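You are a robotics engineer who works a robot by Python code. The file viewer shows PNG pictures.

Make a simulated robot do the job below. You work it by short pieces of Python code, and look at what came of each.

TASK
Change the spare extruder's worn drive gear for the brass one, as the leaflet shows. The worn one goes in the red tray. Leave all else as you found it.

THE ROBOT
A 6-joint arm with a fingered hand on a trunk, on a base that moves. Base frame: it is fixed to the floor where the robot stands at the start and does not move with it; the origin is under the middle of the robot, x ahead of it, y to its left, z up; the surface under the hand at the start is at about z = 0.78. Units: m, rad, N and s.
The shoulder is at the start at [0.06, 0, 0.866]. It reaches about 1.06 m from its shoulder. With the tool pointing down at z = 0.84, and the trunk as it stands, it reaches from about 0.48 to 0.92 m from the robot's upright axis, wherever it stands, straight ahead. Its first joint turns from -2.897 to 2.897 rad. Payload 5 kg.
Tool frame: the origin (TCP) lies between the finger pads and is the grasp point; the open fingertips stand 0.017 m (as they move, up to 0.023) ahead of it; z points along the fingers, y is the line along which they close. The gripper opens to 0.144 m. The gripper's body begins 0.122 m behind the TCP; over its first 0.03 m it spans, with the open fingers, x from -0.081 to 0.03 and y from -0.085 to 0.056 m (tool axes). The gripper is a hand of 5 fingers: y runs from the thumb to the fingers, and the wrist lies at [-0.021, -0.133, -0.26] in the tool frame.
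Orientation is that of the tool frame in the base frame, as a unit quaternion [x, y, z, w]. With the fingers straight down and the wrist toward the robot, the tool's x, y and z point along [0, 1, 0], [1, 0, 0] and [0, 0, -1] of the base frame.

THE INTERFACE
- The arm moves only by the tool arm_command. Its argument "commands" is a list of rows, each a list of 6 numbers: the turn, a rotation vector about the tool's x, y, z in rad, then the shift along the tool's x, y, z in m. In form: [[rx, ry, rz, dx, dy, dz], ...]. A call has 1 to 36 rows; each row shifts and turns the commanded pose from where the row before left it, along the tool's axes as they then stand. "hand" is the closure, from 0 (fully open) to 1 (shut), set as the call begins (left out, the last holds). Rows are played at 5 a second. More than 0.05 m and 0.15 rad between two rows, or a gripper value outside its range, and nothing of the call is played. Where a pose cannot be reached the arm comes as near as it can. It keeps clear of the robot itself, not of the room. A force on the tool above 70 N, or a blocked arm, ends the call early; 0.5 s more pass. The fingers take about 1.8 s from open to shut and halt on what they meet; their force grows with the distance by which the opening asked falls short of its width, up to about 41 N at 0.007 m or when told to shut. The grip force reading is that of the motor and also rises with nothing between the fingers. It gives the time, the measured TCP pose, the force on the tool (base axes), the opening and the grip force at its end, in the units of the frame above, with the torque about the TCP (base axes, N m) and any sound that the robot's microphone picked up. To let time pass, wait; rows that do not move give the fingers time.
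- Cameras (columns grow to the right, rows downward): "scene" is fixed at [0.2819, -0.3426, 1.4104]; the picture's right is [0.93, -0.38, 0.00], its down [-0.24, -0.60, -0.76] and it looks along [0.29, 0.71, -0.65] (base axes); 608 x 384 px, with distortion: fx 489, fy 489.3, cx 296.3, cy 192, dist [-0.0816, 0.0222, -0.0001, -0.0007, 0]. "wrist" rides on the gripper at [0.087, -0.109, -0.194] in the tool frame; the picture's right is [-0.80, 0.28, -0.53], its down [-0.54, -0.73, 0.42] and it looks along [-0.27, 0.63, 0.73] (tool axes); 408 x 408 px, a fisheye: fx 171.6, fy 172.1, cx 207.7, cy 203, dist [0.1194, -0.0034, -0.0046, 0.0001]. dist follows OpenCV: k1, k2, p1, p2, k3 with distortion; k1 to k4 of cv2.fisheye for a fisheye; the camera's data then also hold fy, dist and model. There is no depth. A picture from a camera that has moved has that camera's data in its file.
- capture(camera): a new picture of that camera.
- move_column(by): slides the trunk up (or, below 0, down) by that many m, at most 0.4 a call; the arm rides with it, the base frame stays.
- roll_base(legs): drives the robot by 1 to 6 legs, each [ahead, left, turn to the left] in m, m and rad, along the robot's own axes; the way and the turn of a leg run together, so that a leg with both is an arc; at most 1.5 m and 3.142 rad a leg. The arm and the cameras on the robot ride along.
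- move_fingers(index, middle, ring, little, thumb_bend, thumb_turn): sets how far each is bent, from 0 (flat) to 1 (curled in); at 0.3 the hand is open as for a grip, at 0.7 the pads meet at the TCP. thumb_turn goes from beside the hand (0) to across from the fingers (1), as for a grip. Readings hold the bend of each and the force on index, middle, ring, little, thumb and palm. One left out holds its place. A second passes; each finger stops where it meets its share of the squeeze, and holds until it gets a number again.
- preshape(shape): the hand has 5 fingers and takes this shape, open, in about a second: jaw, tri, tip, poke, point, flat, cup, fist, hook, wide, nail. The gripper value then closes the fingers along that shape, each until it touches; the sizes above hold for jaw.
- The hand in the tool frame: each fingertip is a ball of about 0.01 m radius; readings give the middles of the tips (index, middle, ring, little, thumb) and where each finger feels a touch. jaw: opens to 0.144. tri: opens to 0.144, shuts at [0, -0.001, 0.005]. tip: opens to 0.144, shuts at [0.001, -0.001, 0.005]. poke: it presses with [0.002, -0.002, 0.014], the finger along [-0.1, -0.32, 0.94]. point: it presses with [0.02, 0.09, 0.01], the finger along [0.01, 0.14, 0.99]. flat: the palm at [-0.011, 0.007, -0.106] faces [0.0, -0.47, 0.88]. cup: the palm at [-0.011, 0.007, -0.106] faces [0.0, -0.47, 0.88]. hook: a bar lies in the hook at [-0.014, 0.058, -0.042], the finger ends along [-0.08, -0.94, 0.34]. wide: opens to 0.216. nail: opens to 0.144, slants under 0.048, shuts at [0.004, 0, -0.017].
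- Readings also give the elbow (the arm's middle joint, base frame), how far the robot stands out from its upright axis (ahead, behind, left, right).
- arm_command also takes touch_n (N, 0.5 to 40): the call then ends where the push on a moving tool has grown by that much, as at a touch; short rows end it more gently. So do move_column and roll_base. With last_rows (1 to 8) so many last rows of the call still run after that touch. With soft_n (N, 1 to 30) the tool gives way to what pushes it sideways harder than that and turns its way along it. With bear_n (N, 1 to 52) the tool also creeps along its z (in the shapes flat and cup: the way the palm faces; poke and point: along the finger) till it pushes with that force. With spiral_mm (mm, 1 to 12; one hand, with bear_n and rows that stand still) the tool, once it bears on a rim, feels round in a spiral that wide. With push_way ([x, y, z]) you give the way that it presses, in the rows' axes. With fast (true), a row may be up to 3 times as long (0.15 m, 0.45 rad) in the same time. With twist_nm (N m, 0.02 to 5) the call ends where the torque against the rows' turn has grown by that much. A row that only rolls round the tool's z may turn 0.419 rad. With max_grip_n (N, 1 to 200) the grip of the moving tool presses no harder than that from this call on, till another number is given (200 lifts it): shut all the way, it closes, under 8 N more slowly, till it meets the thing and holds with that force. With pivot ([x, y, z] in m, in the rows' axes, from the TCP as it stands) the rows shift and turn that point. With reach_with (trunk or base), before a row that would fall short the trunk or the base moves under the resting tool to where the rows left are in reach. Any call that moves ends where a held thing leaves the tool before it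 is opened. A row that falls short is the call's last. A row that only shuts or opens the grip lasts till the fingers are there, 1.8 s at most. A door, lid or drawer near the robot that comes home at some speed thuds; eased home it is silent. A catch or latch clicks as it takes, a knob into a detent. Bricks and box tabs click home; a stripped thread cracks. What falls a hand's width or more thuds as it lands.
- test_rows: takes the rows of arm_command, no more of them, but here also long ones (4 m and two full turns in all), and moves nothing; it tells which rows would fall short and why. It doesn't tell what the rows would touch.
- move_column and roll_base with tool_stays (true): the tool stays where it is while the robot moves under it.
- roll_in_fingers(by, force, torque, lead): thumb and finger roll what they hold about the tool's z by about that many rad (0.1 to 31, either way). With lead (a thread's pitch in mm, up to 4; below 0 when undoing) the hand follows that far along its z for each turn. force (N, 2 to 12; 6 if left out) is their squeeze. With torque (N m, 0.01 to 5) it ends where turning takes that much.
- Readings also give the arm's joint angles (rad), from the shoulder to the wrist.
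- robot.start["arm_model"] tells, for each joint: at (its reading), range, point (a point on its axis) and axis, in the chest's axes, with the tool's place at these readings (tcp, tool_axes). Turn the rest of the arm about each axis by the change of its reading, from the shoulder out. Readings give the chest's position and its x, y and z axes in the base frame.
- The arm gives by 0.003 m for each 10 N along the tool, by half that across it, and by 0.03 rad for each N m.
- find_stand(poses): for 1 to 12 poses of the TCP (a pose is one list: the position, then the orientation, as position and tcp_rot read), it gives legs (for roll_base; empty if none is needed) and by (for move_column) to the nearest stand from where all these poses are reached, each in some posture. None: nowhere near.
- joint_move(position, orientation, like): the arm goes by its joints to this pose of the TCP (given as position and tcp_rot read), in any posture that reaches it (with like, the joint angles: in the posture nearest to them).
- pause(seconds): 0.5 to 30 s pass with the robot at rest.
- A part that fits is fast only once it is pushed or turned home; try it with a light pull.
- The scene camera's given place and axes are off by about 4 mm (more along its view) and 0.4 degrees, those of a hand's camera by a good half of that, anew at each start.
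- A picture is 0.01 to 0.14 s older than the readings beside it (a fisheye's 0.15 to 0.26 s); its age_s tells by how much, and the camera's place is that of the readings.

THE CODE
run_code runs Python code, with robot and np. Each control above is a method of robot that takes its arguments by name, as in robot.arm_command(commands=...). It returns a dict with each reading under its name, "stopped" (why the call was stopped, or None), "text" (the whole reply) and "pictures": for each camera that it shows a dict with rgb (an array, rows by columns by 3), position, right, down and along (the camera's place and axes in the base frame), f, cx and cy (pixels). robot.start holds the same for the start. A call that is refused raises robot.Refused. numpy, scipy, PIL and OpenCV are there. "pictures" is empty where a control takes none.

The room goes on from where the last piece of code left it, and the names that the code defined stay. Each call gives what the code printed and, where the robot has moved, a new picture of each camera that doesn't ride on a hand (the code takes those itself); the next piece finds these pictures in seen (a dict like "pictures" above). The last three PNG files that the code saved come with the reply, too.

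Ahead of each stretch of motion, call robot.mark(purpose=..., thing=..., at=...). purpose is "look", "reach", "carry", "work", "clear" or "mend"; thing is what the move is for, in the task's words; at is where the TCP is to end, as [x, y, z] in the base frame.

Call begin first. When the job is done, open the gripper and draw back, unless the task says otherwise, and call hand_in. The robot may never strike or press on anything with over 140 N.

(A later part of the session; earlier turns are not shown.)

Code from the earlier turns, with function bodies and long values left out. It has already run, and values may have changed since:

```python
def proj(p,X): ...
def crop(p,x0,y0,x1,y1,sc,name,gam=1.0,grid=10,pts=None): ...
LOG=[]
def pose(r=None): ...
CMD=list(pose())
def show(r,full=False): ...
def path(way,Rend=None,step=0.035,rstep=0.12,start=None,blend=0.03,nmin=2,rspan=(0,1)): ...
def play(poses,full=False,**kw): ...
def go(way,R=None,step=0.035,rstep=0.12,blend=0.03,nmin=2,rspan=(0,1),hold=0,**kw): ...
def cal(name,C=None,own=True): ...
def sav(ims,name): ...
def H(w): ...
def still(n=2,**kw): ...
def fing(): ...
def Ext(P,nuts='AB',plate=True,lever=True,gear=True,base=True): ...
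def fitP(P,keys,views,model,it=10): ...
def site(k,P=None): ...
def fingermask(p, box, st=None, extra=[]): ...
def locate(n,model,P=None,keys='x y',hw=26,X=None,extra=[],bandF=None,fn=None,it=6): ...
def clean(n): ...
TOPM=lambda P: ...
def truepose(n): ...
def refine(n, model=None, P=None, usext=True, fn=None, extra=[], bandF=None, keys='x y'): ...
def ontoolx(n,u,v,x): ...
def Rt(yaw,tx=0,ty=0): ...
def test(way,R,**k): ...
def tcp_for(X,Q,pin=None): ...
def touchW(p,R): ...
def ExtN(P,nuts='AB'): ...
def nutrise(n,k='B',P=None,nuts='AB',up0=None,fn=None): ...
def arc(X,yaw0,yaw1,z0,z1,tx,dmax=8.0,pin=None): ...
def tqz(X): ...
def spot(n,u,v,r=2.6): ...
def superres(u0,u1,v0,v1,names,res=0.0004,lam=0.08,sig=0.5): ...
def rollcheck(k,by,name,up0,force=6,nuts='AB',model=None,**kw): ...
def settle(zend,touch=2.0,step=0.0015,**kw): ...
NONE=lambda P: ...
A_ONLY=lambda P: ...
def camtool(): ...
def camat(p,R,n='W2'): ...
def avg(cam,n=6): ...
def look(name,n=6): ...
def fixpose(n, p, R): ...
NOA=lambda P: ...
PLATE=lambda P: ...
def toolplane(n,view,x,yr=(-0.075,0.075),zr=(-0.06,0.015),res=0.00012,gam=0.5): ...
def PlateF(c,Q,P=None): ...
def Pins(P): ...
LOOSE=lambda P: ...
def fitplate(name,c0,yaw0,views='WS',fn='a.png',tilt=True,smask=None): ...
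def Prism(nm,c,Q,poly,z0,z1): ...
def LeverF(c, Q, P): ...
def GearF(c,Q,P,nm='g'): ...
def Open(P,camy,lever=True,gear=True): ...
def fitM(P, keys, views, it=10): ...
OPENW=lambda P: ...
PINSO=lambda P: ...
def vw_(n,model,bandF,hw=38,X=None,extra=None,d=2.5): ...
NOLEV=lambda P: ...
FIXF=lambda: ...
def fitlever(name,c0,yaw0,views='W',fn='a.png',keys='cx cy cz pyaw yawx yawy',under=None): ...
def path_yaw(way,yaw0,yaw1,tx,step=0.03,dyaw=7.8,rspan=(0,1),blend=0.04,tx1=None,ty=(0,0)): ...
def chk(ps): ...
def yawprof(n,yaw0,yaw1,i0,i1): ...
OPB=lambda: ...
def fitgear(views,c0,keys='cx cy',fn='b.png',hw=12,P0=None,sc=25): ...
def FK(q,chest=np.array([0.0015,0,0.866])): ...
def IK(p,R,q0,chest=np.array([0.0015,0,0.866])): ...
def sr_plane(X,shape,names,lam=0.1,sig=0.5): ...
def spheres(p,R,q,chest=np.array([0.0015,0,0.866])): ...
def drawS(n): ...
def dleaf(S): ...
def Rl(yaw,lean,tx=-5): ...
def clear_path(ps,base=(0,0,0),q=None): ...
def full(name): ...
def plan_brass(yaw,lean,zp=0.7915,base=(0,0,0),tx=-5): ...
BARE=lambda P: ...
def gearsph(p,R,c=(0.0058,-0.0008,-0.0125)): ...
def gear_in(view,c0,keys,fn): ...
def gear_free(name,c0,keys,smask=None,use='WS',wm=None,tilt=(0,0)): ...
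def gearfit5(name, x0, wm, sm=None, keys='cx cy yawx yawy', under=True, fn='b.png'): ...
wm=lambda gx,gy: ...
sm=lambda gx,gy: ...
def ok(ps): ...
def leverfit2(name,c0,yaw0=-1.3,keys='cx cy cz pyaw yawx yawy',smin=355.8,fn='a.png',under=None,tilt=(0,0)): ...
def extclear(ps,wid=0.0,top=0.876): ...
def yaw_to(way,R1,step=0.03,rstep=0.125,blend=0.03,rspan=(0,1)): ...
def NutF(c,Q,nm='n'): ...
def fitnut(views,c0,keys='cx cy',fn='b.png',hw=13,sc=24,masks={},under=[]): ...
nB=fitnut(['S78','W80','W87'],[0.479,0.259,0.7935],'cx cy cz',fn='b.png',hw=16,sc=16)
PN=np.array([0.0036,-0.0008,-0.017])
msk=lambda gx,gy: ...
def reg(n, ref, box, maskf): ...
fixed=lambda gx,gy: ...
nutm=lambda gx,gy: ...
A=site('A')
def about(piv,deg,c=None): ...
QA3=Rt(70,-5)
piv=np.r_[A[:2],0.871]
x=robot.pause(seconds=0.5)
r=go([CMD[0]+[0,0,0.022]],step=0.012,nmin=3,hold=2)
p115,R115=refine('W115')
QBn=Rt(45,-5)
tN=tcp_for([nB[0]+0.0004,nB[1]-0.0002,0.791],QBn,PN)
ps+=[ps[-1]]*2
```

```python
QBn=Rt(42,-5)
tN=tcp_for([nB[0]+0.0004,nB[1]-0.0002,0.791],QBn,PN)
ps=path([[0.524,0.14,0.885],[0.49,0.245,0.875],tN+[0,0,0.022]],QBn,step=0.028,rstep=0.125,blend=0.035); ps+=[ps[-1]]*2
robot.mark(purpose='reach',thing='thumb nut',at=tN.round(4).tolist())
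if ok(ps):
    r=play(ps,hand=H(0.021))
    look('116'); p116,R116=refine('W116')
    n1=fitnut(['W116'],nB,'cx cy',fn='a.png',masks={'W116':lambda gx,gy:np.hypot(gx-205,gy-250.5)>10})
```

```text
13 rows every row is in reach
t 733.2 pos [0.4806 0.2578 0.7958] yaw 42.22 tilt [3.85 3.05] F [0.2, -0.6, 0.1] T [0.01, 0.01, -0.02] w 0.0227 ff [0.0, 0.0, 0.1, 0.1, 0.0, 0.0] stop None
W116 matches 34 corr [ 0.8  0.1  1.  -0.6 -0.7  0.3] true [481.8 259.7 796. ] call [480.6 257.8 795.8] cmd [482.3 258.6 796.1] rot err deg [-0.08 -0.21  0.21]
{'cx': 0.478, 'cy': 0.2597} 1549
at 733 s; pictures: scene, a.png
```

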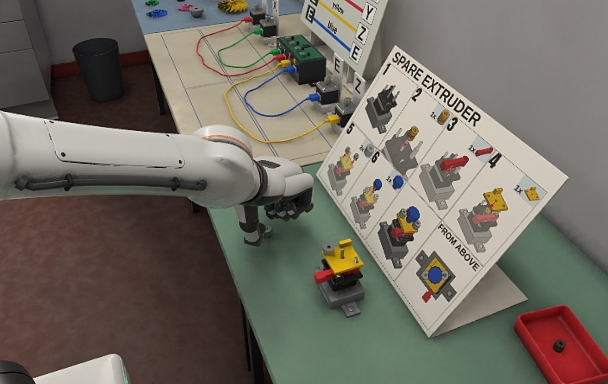

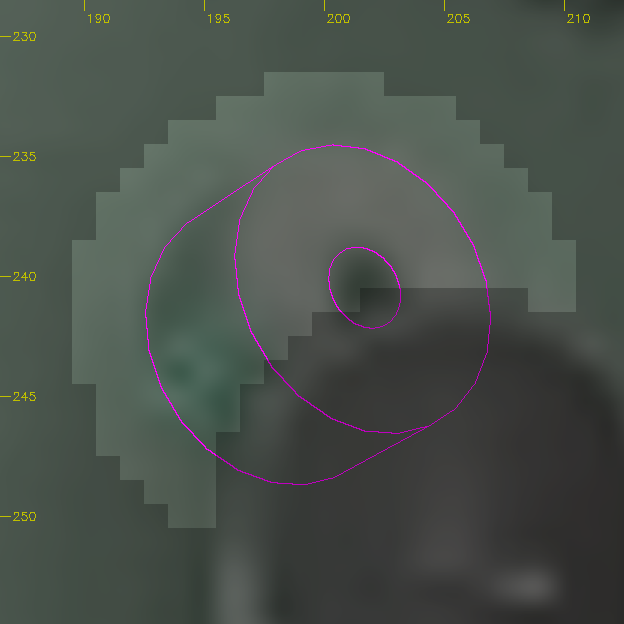

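```python
CMD[:]=np.array([0.4818,0.2596,0.7960]),QBn
xy=tcp_for([0.4780,0.2597,0.791],QBn,PN)[:2]; print(xy)
go([np.r_[xy,0.779]],step=0.008,nmin=3)
r=settle(0.7728,touch=1.5,step=0.0014); fing()
look('117'); p117,R117=refine('W117')
n1=fitnut(['W117'],nB,'cx cy',fn='a.png',masks={'W117':lambda gx,gy:(np.hypot(gx-205,gy-250.5)>10)&(np.hypot(gx-212.5,gy-221.5)>8)})
nt=R117.T@(np.r_[n1[:2],0.791]-p117); print('tool',nt)
d=QBn@np.r_[nt[:2]-PN[:2],0]; d[2]=0; print(d)
if np.linalg.norm(d)<0.002:
    CMD[:]=np.r_[xy,(p117[2]+CMD[0][2])/2],QBn
    t=np.r_[xy+d[:2],0.7738]
    r=play([(np.r_[t[:2],CMD[0][2]-0.0005],QBn)]+[(t,QBn)]*4,hand=1.0,max_grip_n=10); fing()
    look('118'); p118,R118=refine('W118')
    sav([crop(cal(n),192,220,224,252,15,None,0.6,5) for n in ('W26','W99','W118')],'b.png')
```

```text
[0.4821022  0.25854936]
t 734.1 pos [0.482  0.257  0.7789] yaw 42.22 tilt [3.85 3.05] F [0.2, 0.0, -0.1] T [-0.02, -0.02, -0.01] w 0.0227 ff [0.0, 0.0, 0.1, 0.0, 0.0, 0.1] stop None
t 735.7 pos [0.4832 0.2566 0.7753] yaw 42.22 tilt [3.85 3.05] F [0.0, -0.4, -1.1] T [0.03, 0.0, 0.0] w 0.0229 ff [0.1, 0.0, 0.0, 0.1, 0.0, 0.0] stop stopped in row 5: the force on the tool changed by as much as was asked; the commanded pose now lies on the row's line, as far along as the tool got
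tips tool [ 0.0041  0.0212 -0.0162] [ 0.0033 -0.0225 -0.0175] mid world [0.4791 0.258  0.792 ] grip 0.0 {}
W117 matches 36 corr [ 0.5 -0.5 -0.5  0.7  0.1 -0.5] true [482.5 257.3 774.8] call [483.2 256.6 775.3] cmd [482.1 258.5 775.3] rot err deg [-0.11 -0.26  0.33]
{'cx': 0.4778, 'cy': 0.2591} 3352
tool [ 0.00438971 -0.00073602 -0.01638767]
[-0.00048105  0.00062952  0.        ]
t 737.5 pos [0.4811 0.258  0.7741] yaw 42.22 tilt [3.85 3.05] F [0.2, 0.2, 0.8] T [-0.03, 0.01, 0.01] w 0.0132 ff [7.8, 0.1, 0.1, 0.0, 7.7, 0.0] stop None
tips tool [ 0.0044  0.0157 -0.0155] [ 0.0031 -0.0167 -0.0194] mid world [0.477  0.2595 0.7914] grip 10.1 {'mean force': [-0.51, -0.14, 0.57], 'touch': [[0.004, 0.0079, -0.0172], None, None, None, [0.0032, -0.0096, -0.0178]]}
frame diffs [0.41, 0.45, 0.47, 0.73, 0.67, 0.37, 0.36]
W118 matches 35 corr [-0.4  0.4 -1.3  0.  -0.1  0.1] true [482.  258.3 773.6] call [481.1 258.  774.1] cmd [481.6 259.2 773.8] rot err deg [-0.1  -0.26  0.28]
at 737 s; pictures: scene, a.png, b.png
```

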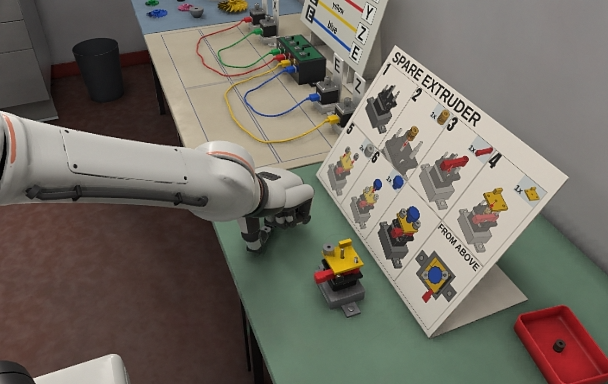

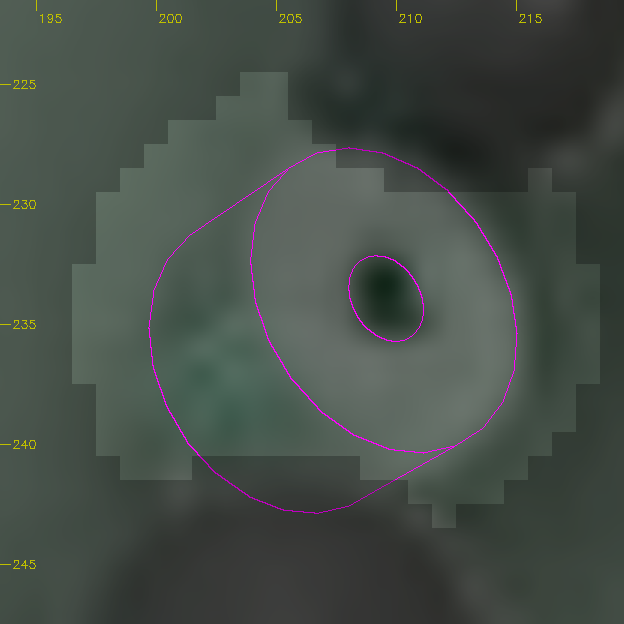

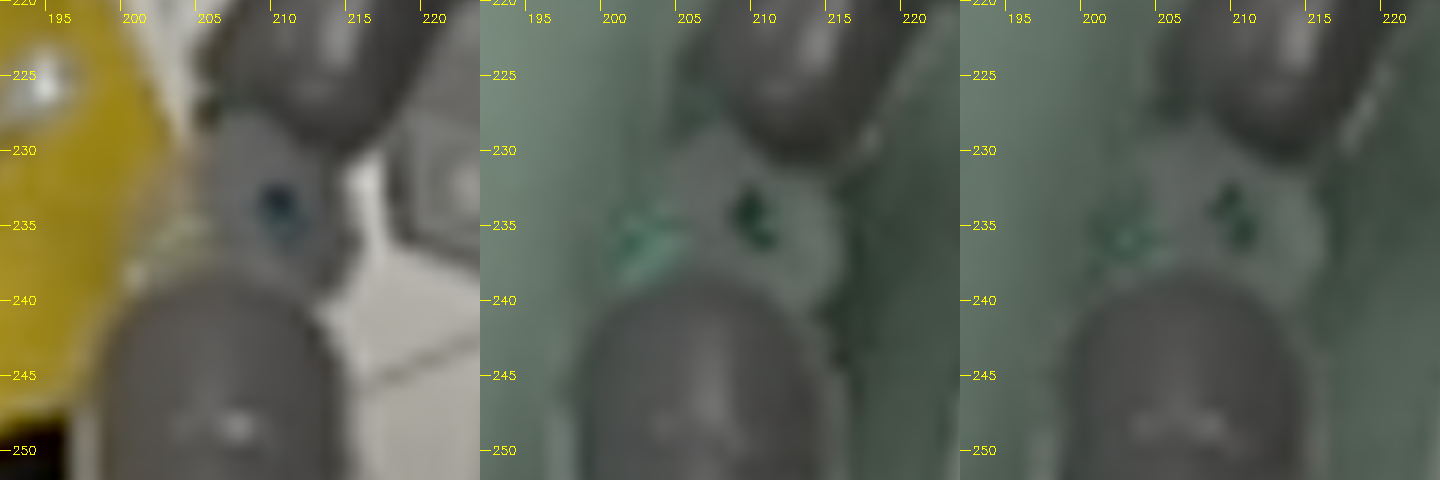

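```python
CMD[:]=np.array([0.4818,0.2587,0.7737]),QBn
B=site('B'); PN2=np.array([0.0036,-0.0018,-0.017])
t=tcp_for([B[0],B[1],0.8833],QBn,PN2); print(t)
robot.mark(purpose='carry',thing='thumb nut',at=[round(t[0],4),round(t[1],4),0.855])
ps=path([CMD[0]+[0,0,0.035],[0.505,0.205,0.884],[0.556,0.095,0.884],t],QBn,step=0.026,blend=0.03); ps+=[ps[-1]]*2
extclear(ps,0.005); clear_path(ps)
if ok(ps):
    r=play(ps); fing(); look('119')
    p,R=pose(); p119,R119=refine('W119',A_ONLY,extra=[gearsph(p,R,(0.0036,-0.0008,-0.013))],fn='a.png')
    pts=[B+[0,0,z] for z in (0,0.008)]+[np.r_[B[:2],p119[2]+0.020]]
    sav([crop(cal(n),182,215,232,265,14,None,0.6,5,proj(cal(n),pts)) for n in ('W119',)]+[crop(cal('S119'),330,228,380,278,14,None,0.6,5,proj(cal('S119'),pts))],'b.png')
```

```text
[0.56260726 0.07934997 0.86652157]
clear of extruder [65, 71, 77, 76, 78, 67, 52, 35, 24, 20, 14, 12, 6, 5, 5, 5]
leaflet clearance 63 mm, max x 0.642, ik err 0.0000, last elbow 2.02
16 rows every row is in reach
t 740.7 pos [0.5631 0.0792 0.8676] yaw 42.32 tilt [3.79 3.2 ] F [0.8, 0.7, -0.1] T [-0.01, -0.02, -0.03] w 0.0123 ff [8.4, 0.0, 0.0, 0.0, 8.3, 0.0] stop None
tips tool [ 0.0044  0.0157 -0.0155] [ 0.0031 -0.0176 -0.0183] mid world [0.5588 0.0804 0.8843] grip 9.4 {'mean force': [-0.12, -0.48, -0.4], 'touch': [[0.0044, 0.0084, -0.0164], None, None, None, [0.0048, -0.0077, -0.0184]]}
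frame diffs [0.3, 0.43, 0.63, 0.29, 0.38, 0.54, 0.34]
{'x': 0.5427, 'y': 0.0949} 114226
W119 matches 63 corr [-0.2  0.6 -0.3 -0.1  0.4 -1.3] true [562.6  79.5 867. ] call [563.1  79.2 867.6] cmd [562.6  79.3 866.5] rot err deg [-0.03 -0.2   0.2 ]
at 741 s; pictures: scene, a.png, b.png
```

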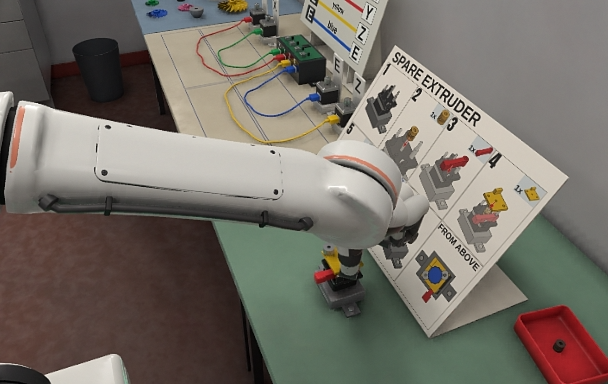

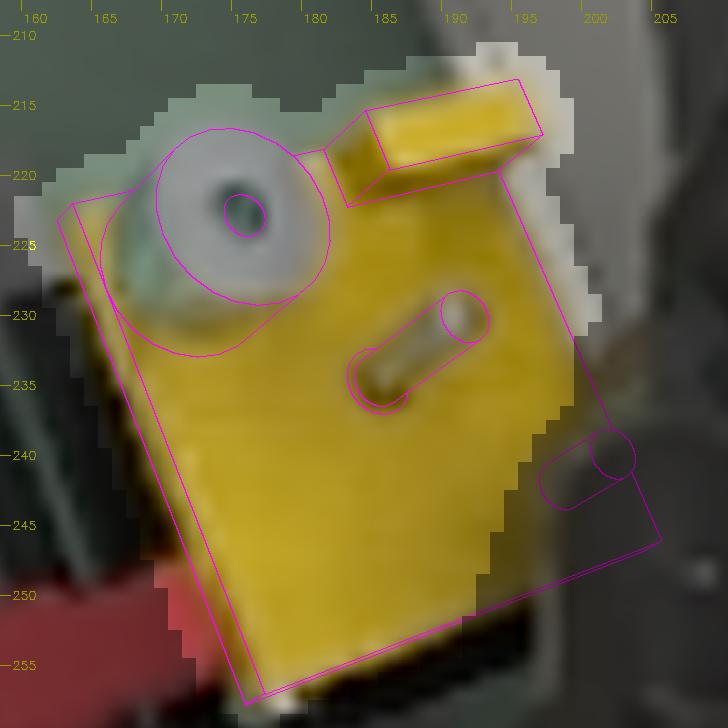

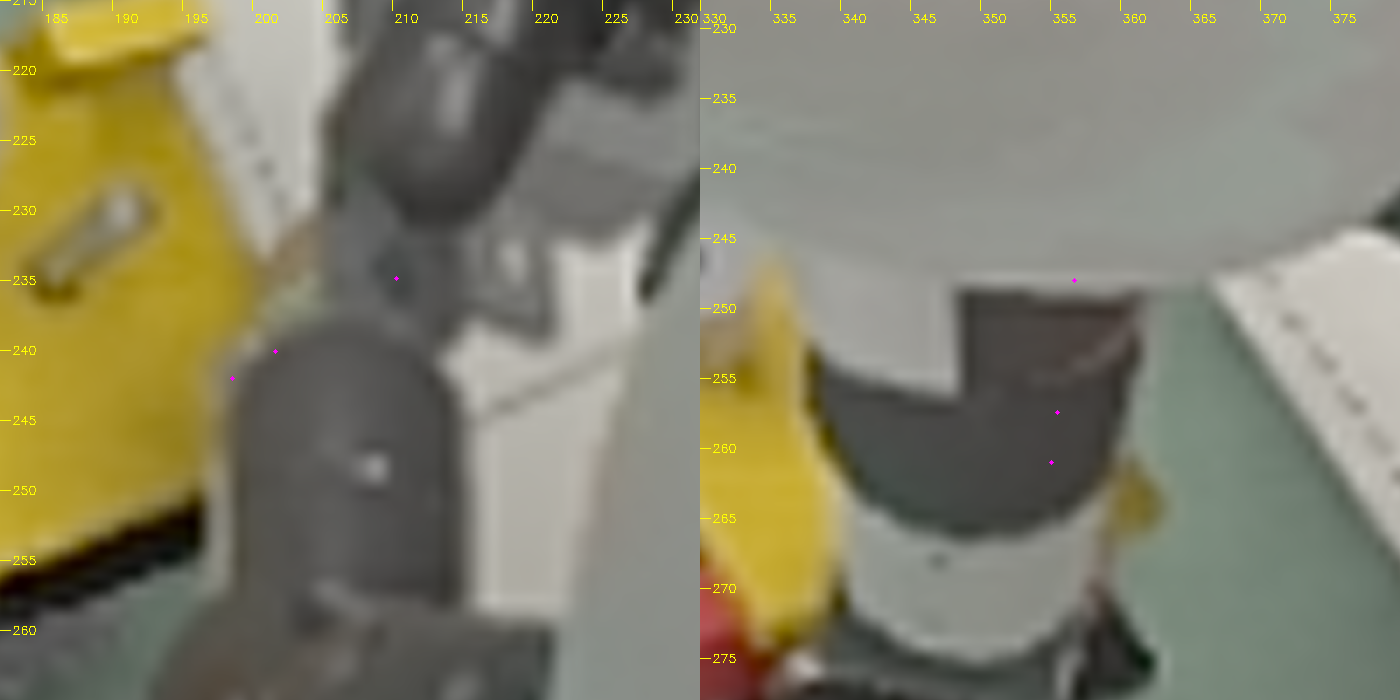

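```python
xy=CMD[0][:2].copy()
zs=[0.8645,0.863,0.8618]+list(np.arange(0.861,0.8541,-0.0008))+[0.8543]*3
r=play([(np.r_[xy,z],QBn) for z in zs],touch_n=2.8); fing()
if r['stopped']: CMD[:]=np.r_[xy,r['position'][2]],QBn
look('120'); p,R=pose(); p120,R120=refine('W120',A_ONLY,extra=[gearsph(p,R,(0.0036,-0.0008,-0.013))])
pts=[B+[0,0,z] for z in (0,0.013,0.0164)]
sav([crop(cal(n),182,215,232,265,14,None,0.6,5,proj(cal(n),pts)) for n in ('W119','W120')],'b.png')
```

```text
t 743.9 pos [0.5619 0.0777 0.8555] yaw 42.22 tilt [3.85 3.05] F [-1.4, 1.9, -1.6] T [-0.03, -0.03, 0.0] w 0.0112 ff [8.3, 0.0, 0.0, 0.1, 7.7, 0.0] stop stopped in row 13: the force on the tool changed by as much as was asked; the commanded pose now lies on the row's line, as far along as the tool got
tips tool [ 0.005   0.0152 -0.015 ] [ 0.004  -0.0178 -0.0184] mid world [0.5568 0.0793 0.872 ] grip 9.6 {'touch': [[0.0041, 0.0089, -0.016], None, None, None, [0.005, -0.008, -0.017]]}
{'x': 0.5429, 'y': 0.0949} 103741
W120 matches 65 corr [ 0.5 -0.4 -0.7  1.4  0.6 -3.4] true [562.1  78.6 856.1] call [561.9  77.7 855.5] cmd [562.6  79.3 855.5] rot err deg [-0.18 -0.23  0.17]
at 744 s; pictures: scene, b.png
```

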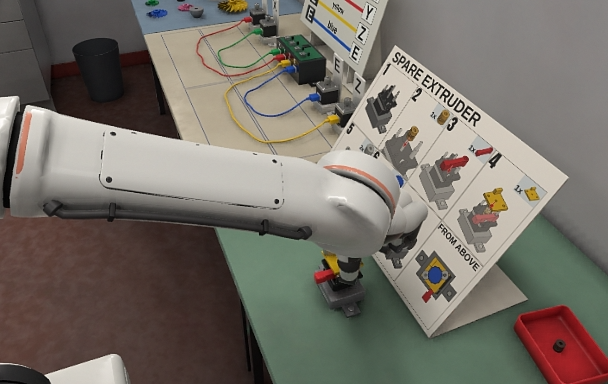

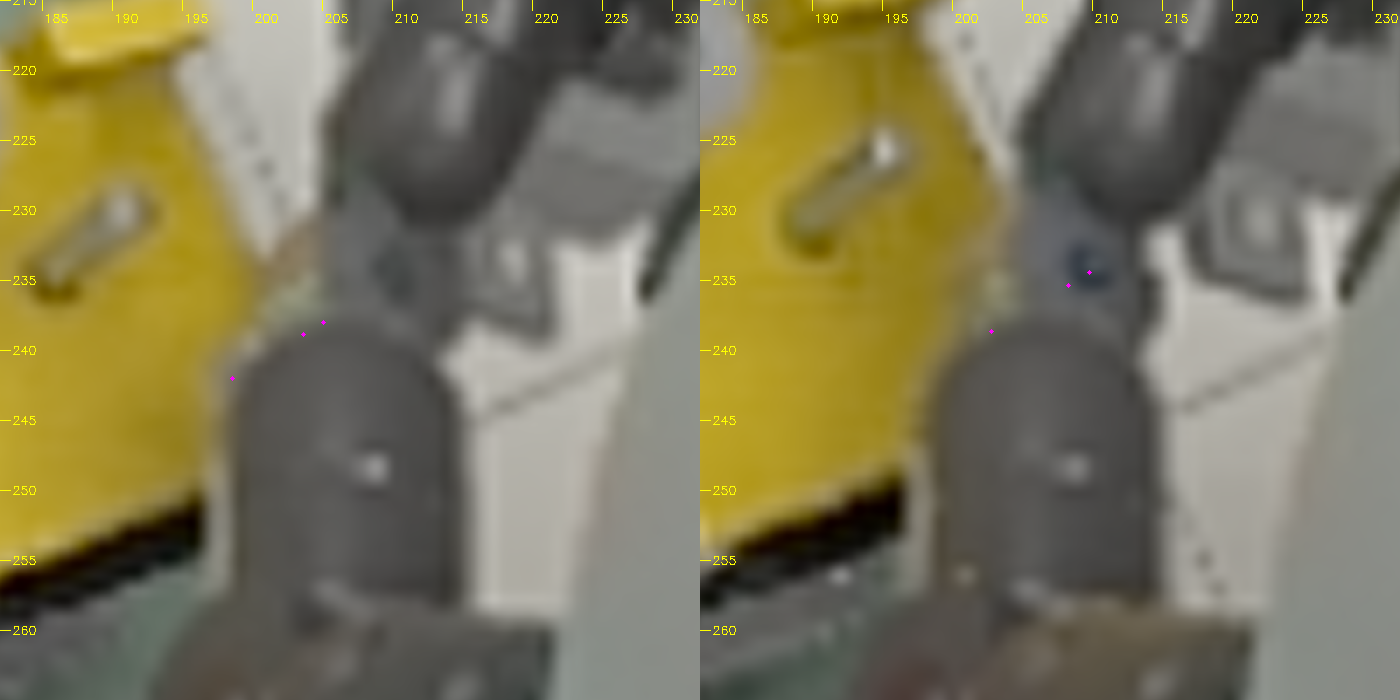

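```python
robot.mark(purpose='work',thing='thumb nut',at=[0.5621,0.0795,0.854])
t=CMD[0]+QBn@[0.0007,0,0]; t[2]=0.8543
r=play([((CMD[0]+t)/2,QBn),(t,QBn)]); fing()
r=robot.roll_in_fingers(by=7.5,force=6); show(r); print(r['fingers rolled'],r['strokes'],r.get('sound')); fing()
look('121'); p,R=pose(); p121,R121=refine('W121',A_ONLY,extra=[gearsph(p,R,(0.0036,-0.0008,-0.013))]); u=nutrise('W121','B',nuts='AB',up0=0.0024)
sav([crop(cal(n),182,215,232,265,14,None,0.6,5,proj(cal(n),pts)) for n in ('W120','W121')],'b.png')
```

```text
t 744.3 pos [0.5617 0.078  0.8553] yaw 42.33 tilt [4.   3.11] F [-0.6, -0.7, 0.1] T [-0.01, -0.01, 0.01] w 0.0113 ff [7.8, 0.0, 0.0, 0.0, 8.2, 0.0] stop None
tips tool [ 0.0052  0.0161 -0.0158] [ 0.004  -0.0178 -0.0184] mid world [0.5568 0.0799 0.8722] grip 9.8 {'touch': [[0.0043, 0.0095, -0.0159], None, None, None, [0.0043, -0.0078, -0.0167]]}
t 766.8 pos [0.5623 0.0779 0.8549] yaw 42.32 tilt [3.9  3.16] F [0.3, -0.3, -0.5] T [0.01, 0.02, -0.04] w 0.0147 ff [0.0, 0.1, 0.0, 0.0, 0.0, 0.0] stop None
7.522 11 None
tips tool [ 0.0125  0.018  -0.0148] [-0.004  -0.0193 -0.0186] mid world [0.5578 0.0797 0.8715] grip 0.0 {}
{'x': 0.543, 'y': 0.0949} 106511
W121 matches 61 corr [ 0.4 -0.   0.1  0.6 -0.2 -2.8] true [561.8  79.4 855.2] call [562.3  77.9 854.9] cmd [562.1  79.9 854.3] rot err deg [-0.12 -0.22  0.13]
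W121 B rise mm 1.69 (1.6)
at 767 s; pictures: scene, b.png
```

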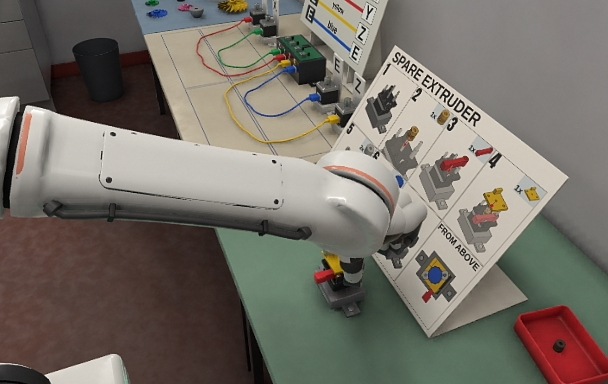

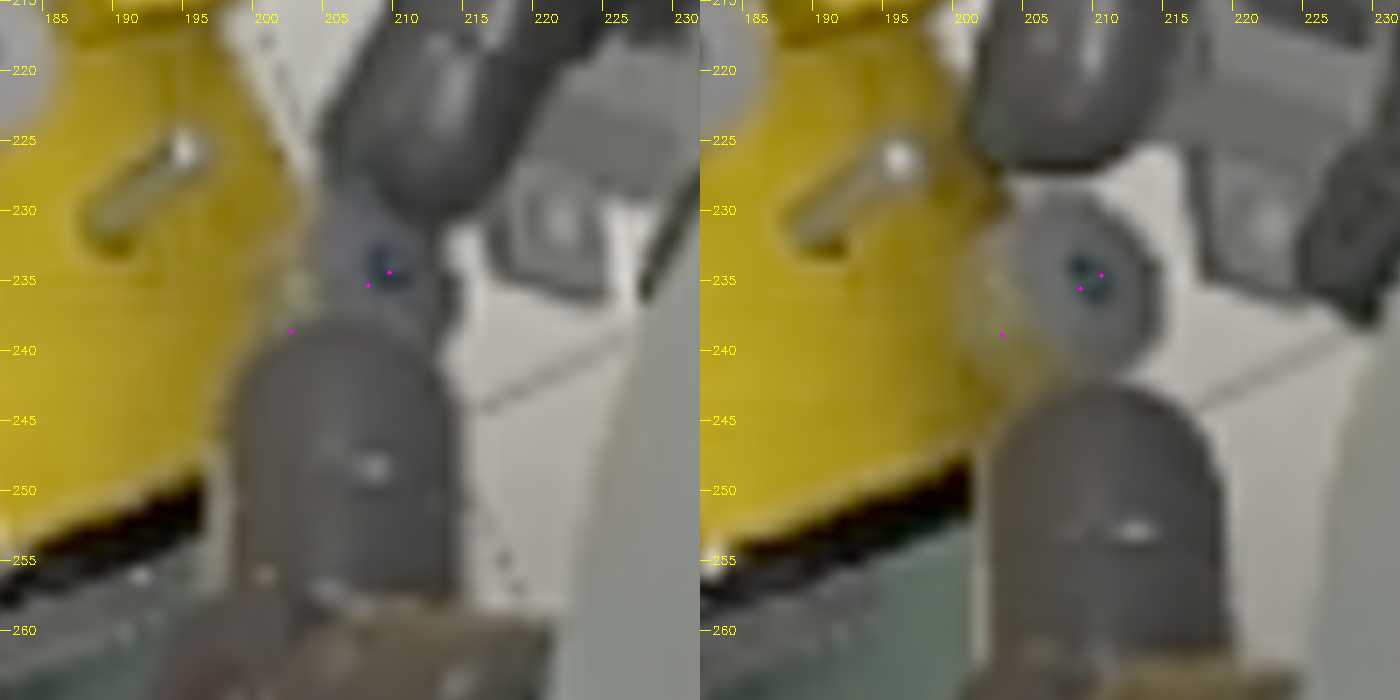

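```python
play([(CMD[0]+[0,0,-0.0008],QBn)])
r=robot.roll_in_fingers(by=8.0,force=6); show(r); print(r['fingers rolled'],r['strokes'],r.get('sound')); fing()
look('122'); p,R=pose(); p122,R122=refine('W122',A_ONLY,extra=[gearsph(p,R,(0.0036,-0.0008,-0.013))]); u=nutrise('W122','B',nuts='AB',up0=0.001)
sav([crop(cal(n),182,215,232,265,14,None,0.6,5,proj(cal(n),pts)) for n in ('W121','W122')],'b.png')
```

```text
t 767.5 pos [0.5617 0.0779 0.8552] yaw 42.32 tilt [3.9  3.16] F [-0.5, 0.0, -0.6] T [-0.02, 0.0, -0.02] w 0.0208 ff [0.0, 0.0, 0.0, 0.0, 0.1, 0.0] stop None
t 793.9 pos [0.562  0.0776 0.855 ] yaw 42.32 tilt [3.9  3.16] F [0.2, -0.4, -0.4] T [-0.01, 0.02, 0.04] w 0.0158 ff [0.0, 0.1, 0.1, 0.0, 0.0, 0.1] stop None
8.011 12 None
tips tool [ 0.012   0.0181 -0.0163] [-0.0055 -0.0205 -0.0181] mid world [0.5578 0.0783 0.872 ] grip 0.1 {'mean force': [0.44, 0.79, -0.03]}
{'x': 0.5429, 'y': 0.0949} 112066
W122 matches 62 corr [-0.1 -0.1  0.9 -0.1 -0.  -2.7] true [562.2  79.3 853.3] call [562.   77.6 855. ] cmd [562.1  79.9 853.5] rot err deg [-0.07 -0.26  0.16]
W122 B rise mm 0.15 (0.2)
at 794 s; pictures: scene, b.png
```

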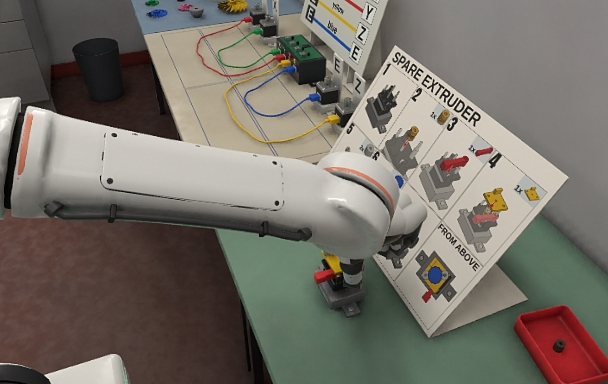

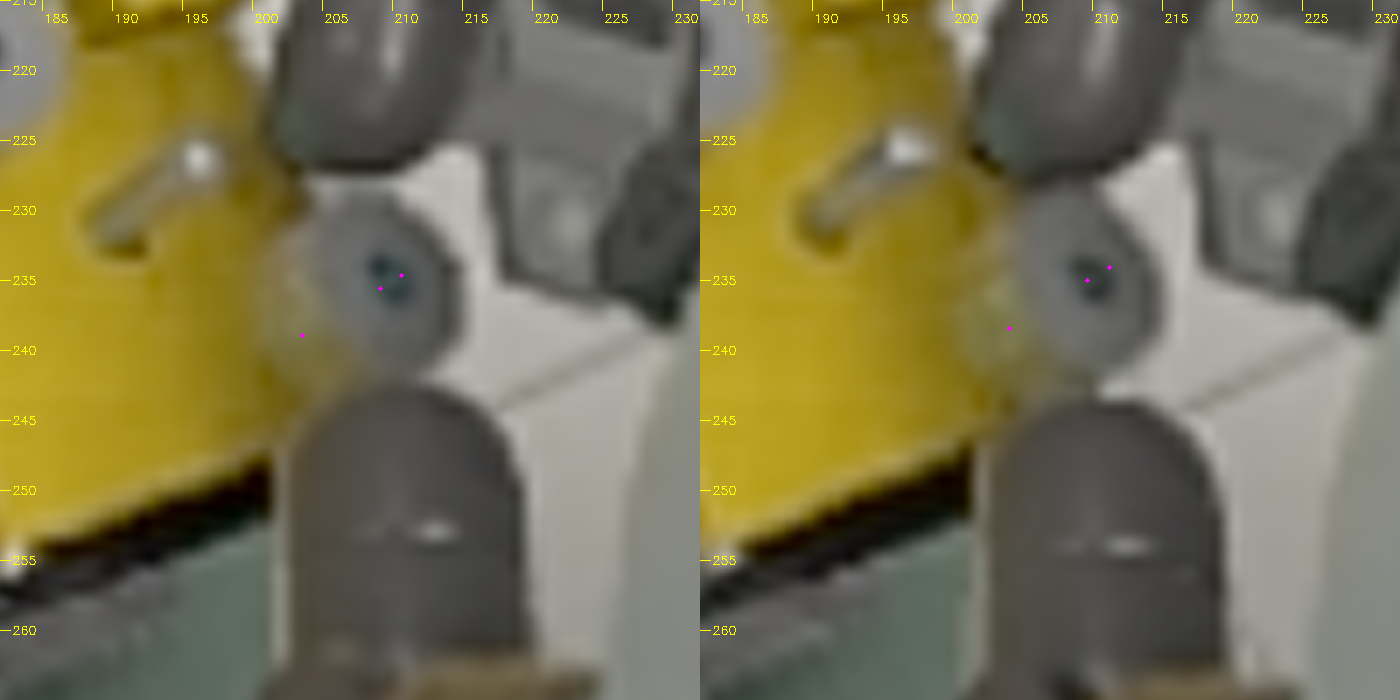

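```python
r=robot.roll_in_fingers(by=8.0,force=9); show(r); print(r['fingers rolled'],r['strokes'],r.get('sound')); fing()
look('123'); p,R=pose(); p123,R123=refine('W123',A_ONLY,extra=[gearsph(p,R,(0.0036,-0.0008,-0.013))]); u=nutrise('W123','B',nuts='AB',up0=0.000)
sav([crop(cal(n),182,215,232,265,14,None,0.6,5,proj(cal(n),pts)) for n in ('W122','W123')],'b.png')
```

```text
t 811.0 pos [0.562  0.0778 0.8551] yaw 42.32 tilt [3.9  3.16] F [0.8, -0.2, 0.3] T [0.0, -0.03, 0.0] w 0.0217 ff [0.1, 0.0, 0.0, 0.0, 0.0, 0.0] stop it turns too hard, or the strokes slip, at about 0.17 N m
5.184 7 None
tips tool [ 0.0043  0.0209 -0.0157] [ 0.0038 -0.022  -0.0183] mid world [0.5577 0.0795 0.872 ] grip 0.0 {'mean force': [0.12, -0.05, 0.06]}
{'x': 0.5426, 'y': 0.0949} 107942
W123 matches 66 corr [-0.1  0.1  1.1 -0.3  0.2 -1.6] true [562.1  79.6 853.5] call [562.   77.8 855.1] cmd [562.1  79.9 853.5] rot err deg [-0.1  -0.26  0.23]
W123 B rise mm -0.01 (0.0)
at 811 s; pictures: scene, b.png
```

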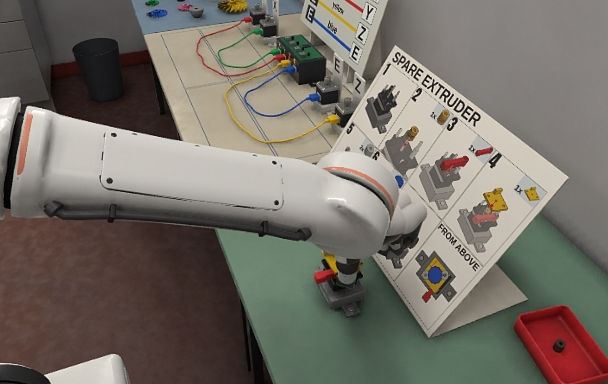

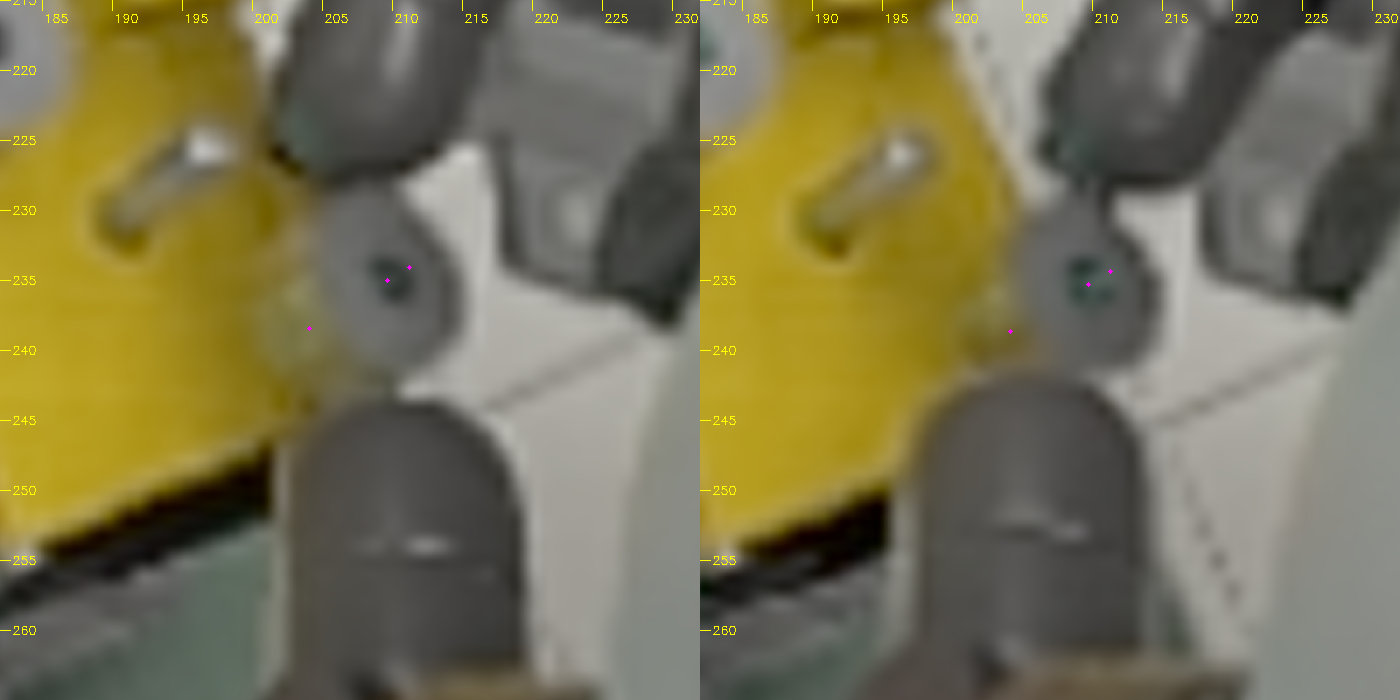

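```python
CMD[:]=np.array([0.5621,0.0797,0.8536]),QBn
r=still(3,hand=1.0,max_grip_n=12); fing()
piv=np.r_[B[:2],0.871]
ps=[about(piv,-d) for d in (2,4,6,8,10,10,10,10)]
r=play(ps,twist_nm=0.13); fing()
```

```text
t 812.3 pos [0.5634 0.0786 0.8547] yaw 42.32 tilt [3.9  3.16] F [0.7, 1.2, 0.3] T [-0.01, 0.03, 0.0] w 0.0139 ff [4.0, 0.0, 0.1, 0.1, 3.3, 0.0] stop None
tips tool [ 0.0041  0.017  -0.0163] [ 0.0032 -0.0183 -0.0195] mid world [0.5592 0.0799 0.8725] grip 5.5 {'mean force': [0.39, 0.28, 0.02], 'touch': [[0.0031, 0.0088, -0.016], None, None, None, [0.0049, -0.0089, -0.0177]]}
t 814.1 pos [0.5615 0.0781 0.8519] yaw 32.58 tilt [4.39 2.29] F [1.4, 1.2, 1.5] T [-0.04, 0.09, 0.04] w 0.0128 ff [10.8, 0.1, 0.0, 0.1, 9.2, 0.0] stop None
tips tool [ 0.0049  0.0157 -0.0163] [ 0.0021 -0.0165 -0.0176] mid world [0.558  0.0802 0.8687] grip 12.1 {'mean force': [1.64, 0.72, 1.09], 'touch': [[0.0039, 0.0095, -0.0157], None, None, None, [0.003, -0.0093, -0.0174]]}
at 814 s; pictures: scene
```

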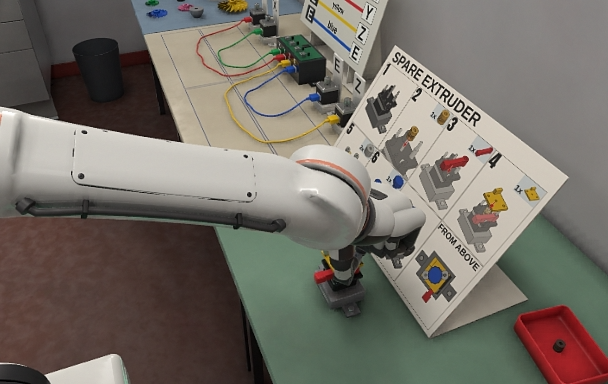

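```python
ps=[about(piv,-d) for d in (1.5,3,4.5,6,7,7,7,7)]
r=play(ps,twist_nm=0.10); fing()
x=robot.pause(seconds=0.5); show(x); fing()
```

```text
t 815.8 pos [0.5608 0.0774 0.8542] yaw 25.37 tilt [4.41 1.82] F [1.1, 0.5, 0.4] T [0.0, 0.01, -0.02] w 0.0129 ff [8.7, 0.0, 0.1, 0.1, 9.3, 0.0] stop None
tips tool [ 0.0049  0.0157 -0.0163] [ 0.0021 -0.0165 -0.0176] mid world [0.5576 0.0799 0.871 ] grip 12.4 {'mean force': [0.6, 0.09, 1.19], 'touch': [[0.0056, 0.0094, -0.0158], None, None, None, [0.0029, -0.0092, -0.0167]]}
t 816.3 pos [0.5609 0.0771 0.8541] yaw 25.37 tilt [4.41 1.82] F [0.6, -0.3, 0.5] T [0.03, 0.04, 0.02] w 0.0125 ff [9.7, 0.0, 0.0, 0.0, 10.2, 0.0] stop None
tips tool [ 0.0049  0.0157 -0.0163] [ 0.0026 -0.0174 -0.019 ] mid world [0.5572 0.0796 0.8716] grip 12.0 {'mean force': [0.44, -0.67, 0.83], 'touch': [[0.0058, 0.0089, -0.0158], None, None, None, [0.0033, -0.0087, -0.0155]]}
at 816 s; pictures: scene
```

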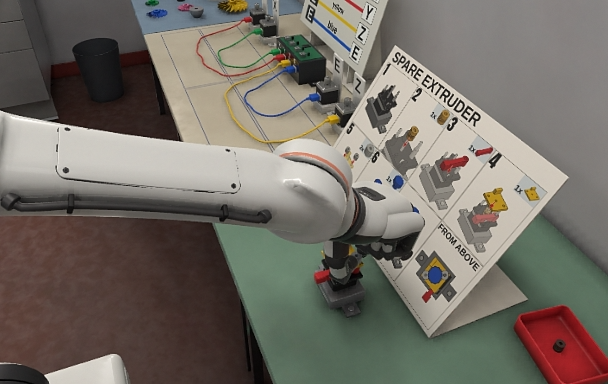

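```python
still(2,hand=H(0.019))
t=tcp_for([B[0],B[1],0.8707],QBn,[0.0036,-0.0015,-0.017])
ps=path([t],QBn,rstep=0.11,nmin=3); play(ps+[ps[-1]])
r=robot.roll_in_fingers(by=8.0,force=7); show(r); print(r['fingers rolled'],r['strokes'],r.get('sound')); fing()
look('124'); p,R=pose(); p124,R124=refine('W124',A_ONLY,extra=[gearsph(p,R,(0.0036,-0.0008,-0.013))]); u=nutrise('W124','B',nuts='AB',up0=0.000)
sav([crop(cal(n),182,215,232,265,14,None,0.6,5,proj(cal(n),pts)) for n in ('W123','W124')],'b.png')
```

```text
t 817.8 pos [0.5607 0.0773 0.8538] yaw 25.37 tilt [4.41 1.82] F [-0.7, 0.5, -0.4] T [0.03, -0.01, 0.0] w 0.0193 ff [0.0, 0.0, 0.0, 0.0, 0.0, 0.0] stop None
t 819.0 pos [0.5626 0.0781 0.8544] yaw 42.08 tilt [4.07 2.95] F [-0.6, -0.4, 0.4] T [0.01, -0.02, -0.01] w 0.0194 ff [0.0, 0.1, 0.1, 0.1, 0.1, 0.0] stop None
t 845.4 pos [0.5623 0.0785 0.8545] yaw 42.17 tilt [3.86 3.05] F [1.3, 0.5, -0.2] T [-0.01, 0.0, -0.03] w 0.0224 ff [0.0, 0.0, 0.0, 0.0, 0.0, 0.0] stop None
6.58 12 None
tips tool [ 0.0037  0.0213 -0.0157] [ 0.0047 -0.0226 -0.0178] mid world [0.5579 0.0803 0.8711] grip 0.0 {'mean force': [0.56, -0.01, 0.17]}
{'x': 0.5427, 'y': 0.0951} 97053
W124 matches 65 corr [ 0.3  0.6  0.7 -0.3 -0.5 -0.4] true [562.1  78.8 854.7] call [562.3  78.5 854.5] cmd [562.4  79.1 853.9] rot err deg [-0.15 -0.06  0.01]
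W124 B rise mm -0.08 (0.0)
at 845 s; pictures: scene, b.png
```

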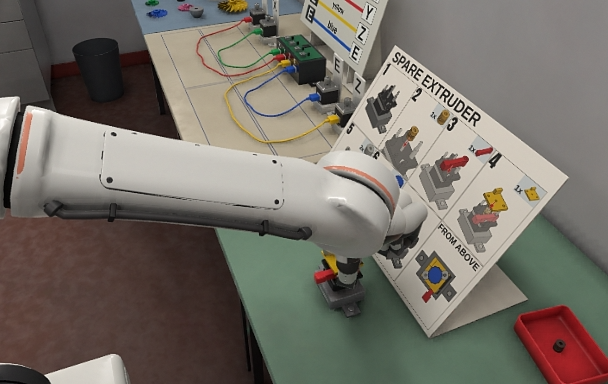

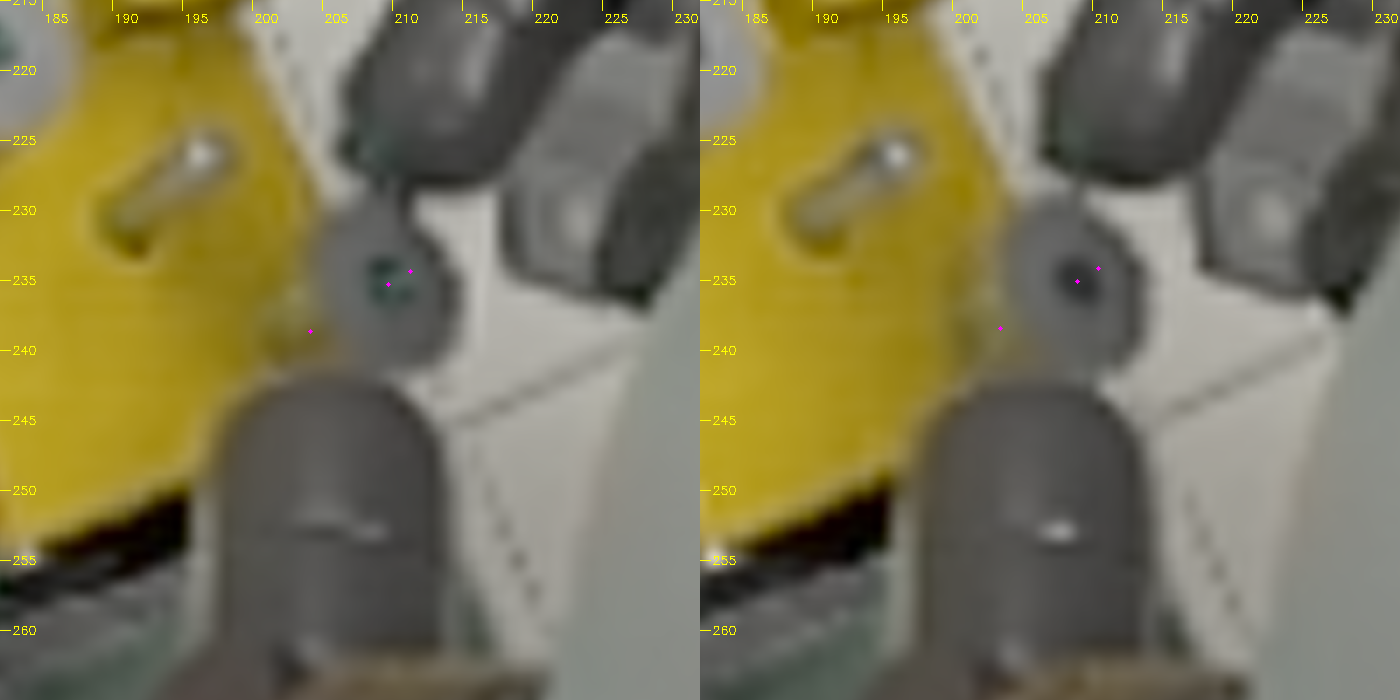

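```python
keys=set()
for L in LOG: keys|=set(L.keys())
print(keys)
for L in LOG:
    for k in L:
        if any(s in k for s in ('sound','heard','hear','micro')): print(L['time_s'],k,L[k])
CMD[:]=np.array([0.5622,0.0790,0.8542]),QBn
t=tcp_for([B[0],B[1],0.8705],Rt(50,-5),[0.0036,-0.0015,-0.017])
ps=path([t],Rt(50,-5),rstep=0.11,nmin=2); play(ps)
r=still(6,hand=1.0,max_grip_n=12); fing()
ps=[about(piv,-d) for d in (2,4,6,8,10,12,14,14,14,14)]
r=play(ps,twist_nm=0.12); fing()
```

```text
{'fingers rolled', 'contact_force', 'shape', 'stopped', 'text', 'stopped in row 13', 'touch', 'stopped in row 6', 'stopped in row 5', 'chest axes', 'finger forces', 'robot x, y, heading', 'elbow', 'stands out', "joints allow a turn about the tool's z of", 'stopped in row 2', 'width', 'stopped in row 9', 'stopped in row 3', 'chest position', 'heard', 'position', 'tcp_rot', 'torque', 'joint angles', 'bend', 'mean force', 'fingertips', 'trunk travel left (down, up)', 'time_s', 'stopped in row 11', 'stopped in row 8', 'finger_force', 'out of reach, approached as far as the arm can', 'stopped in row 10', 'strokes', 'stopped in row 7'}
9.7 heard pop
t 846.2 pos [0.563  0.0786 0.8541] yaw 50.25 tilt [3.48 3.24] F [-0.4, 0.2, -0.2] T [-0.02, -0.02, -0.02] w 0.0223 ff [0.0, 0.0, 0.0, 0.0, 0.0, 0.1] stop None
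t 848.2 pos [0.5617 0.0773 0.8534] yaw 50.10 tilt [3.42 3.39] F [3.0, 0.9, 0.2] T [-0.03, 0.01, 0.0] w 0.012 ff [10.9, 0.0, 0.0, 0.0, 8.7, 0.1] stop None
tips tool [ 0.0053  0.0148 -0.0158] [ 0.003  -0.0167 -0.0198] mid world [0.5568 0.0782 0.871 ] grip 12.5 {'mean force': [1.23, 0.41, 0.18], 'touch': [[0.0041, 0.0083, -0.0159], None, None, None, [0.0044, -0.0081, -0.0161]]}
t 851.5 pos [0.5623 0.0774 0.8541] yaw 36.62 tilt [3.95 2.75] F [2.4, 0.6, 2.6] T [-0.06, 0.07, 0.14] w 0.0117 ff [12.1, 0.1, 0.2, 0.1, 10.1, 0.1] stop None
tips tool [ 0.0053  0.0148 -0.0158] [ 0.0024 -0.0175 -0.0186] mid world [0.5577 0.0789 0.8711] grip 12.1 {'mean force': [1.82, 1.38, 1.97], 'touch': [[0.0045, 0.0078, -0.0154], None, None, None, [0.0054, -0.0098, -0.0154]]}
at 852 s; pictures: scene
```

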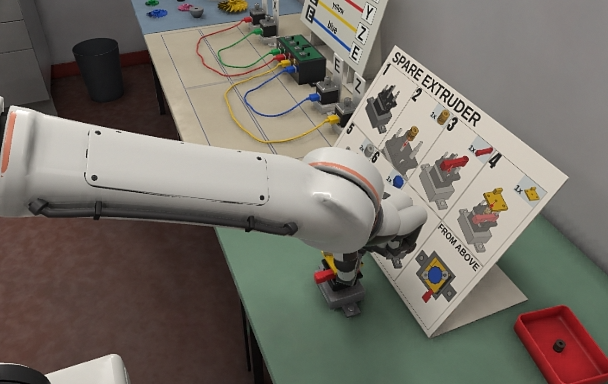

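```python
for i in range(2):
    x=robot.pause(seconds=0.5); show(x)
fing()
```

```text
t 852.0 pos [0.5623 0.0774 0.8541] yaw 36.62 tilt [3.95 2.75] F [1.8, 1.8, 1.3] T [-0.04, 0.04, 0.14] w 0.0117 ff [12.1, 0.1, 0.1, 0.0, 10.2, 0.0] stop None
t 852.5 pos [0.5623 0.0774 0.8541] yaw 36.47 tilt [4.  2.6] F [2.4, 1.3, 2.5] T [-0.03, 0.01, 0.08] w 0.0117 ff [12.1, 0.1, 0.1, 0.0, 10.1, 0.0] stop None
tips tool [ 0.0053  0.0148 -0.0158] [ 0.0024 -0.0175 -0.0186] mid world [0.5577 0.0789 0.8711] grip 11.8 {'mean force': [2.33, 1.25, 1.92], 'touch': [[0.004, 0.0085, -0.0151], None, None, None, [0.0055, -0.0101, -0.0156]]}
at 853 s; pictures: scene
```

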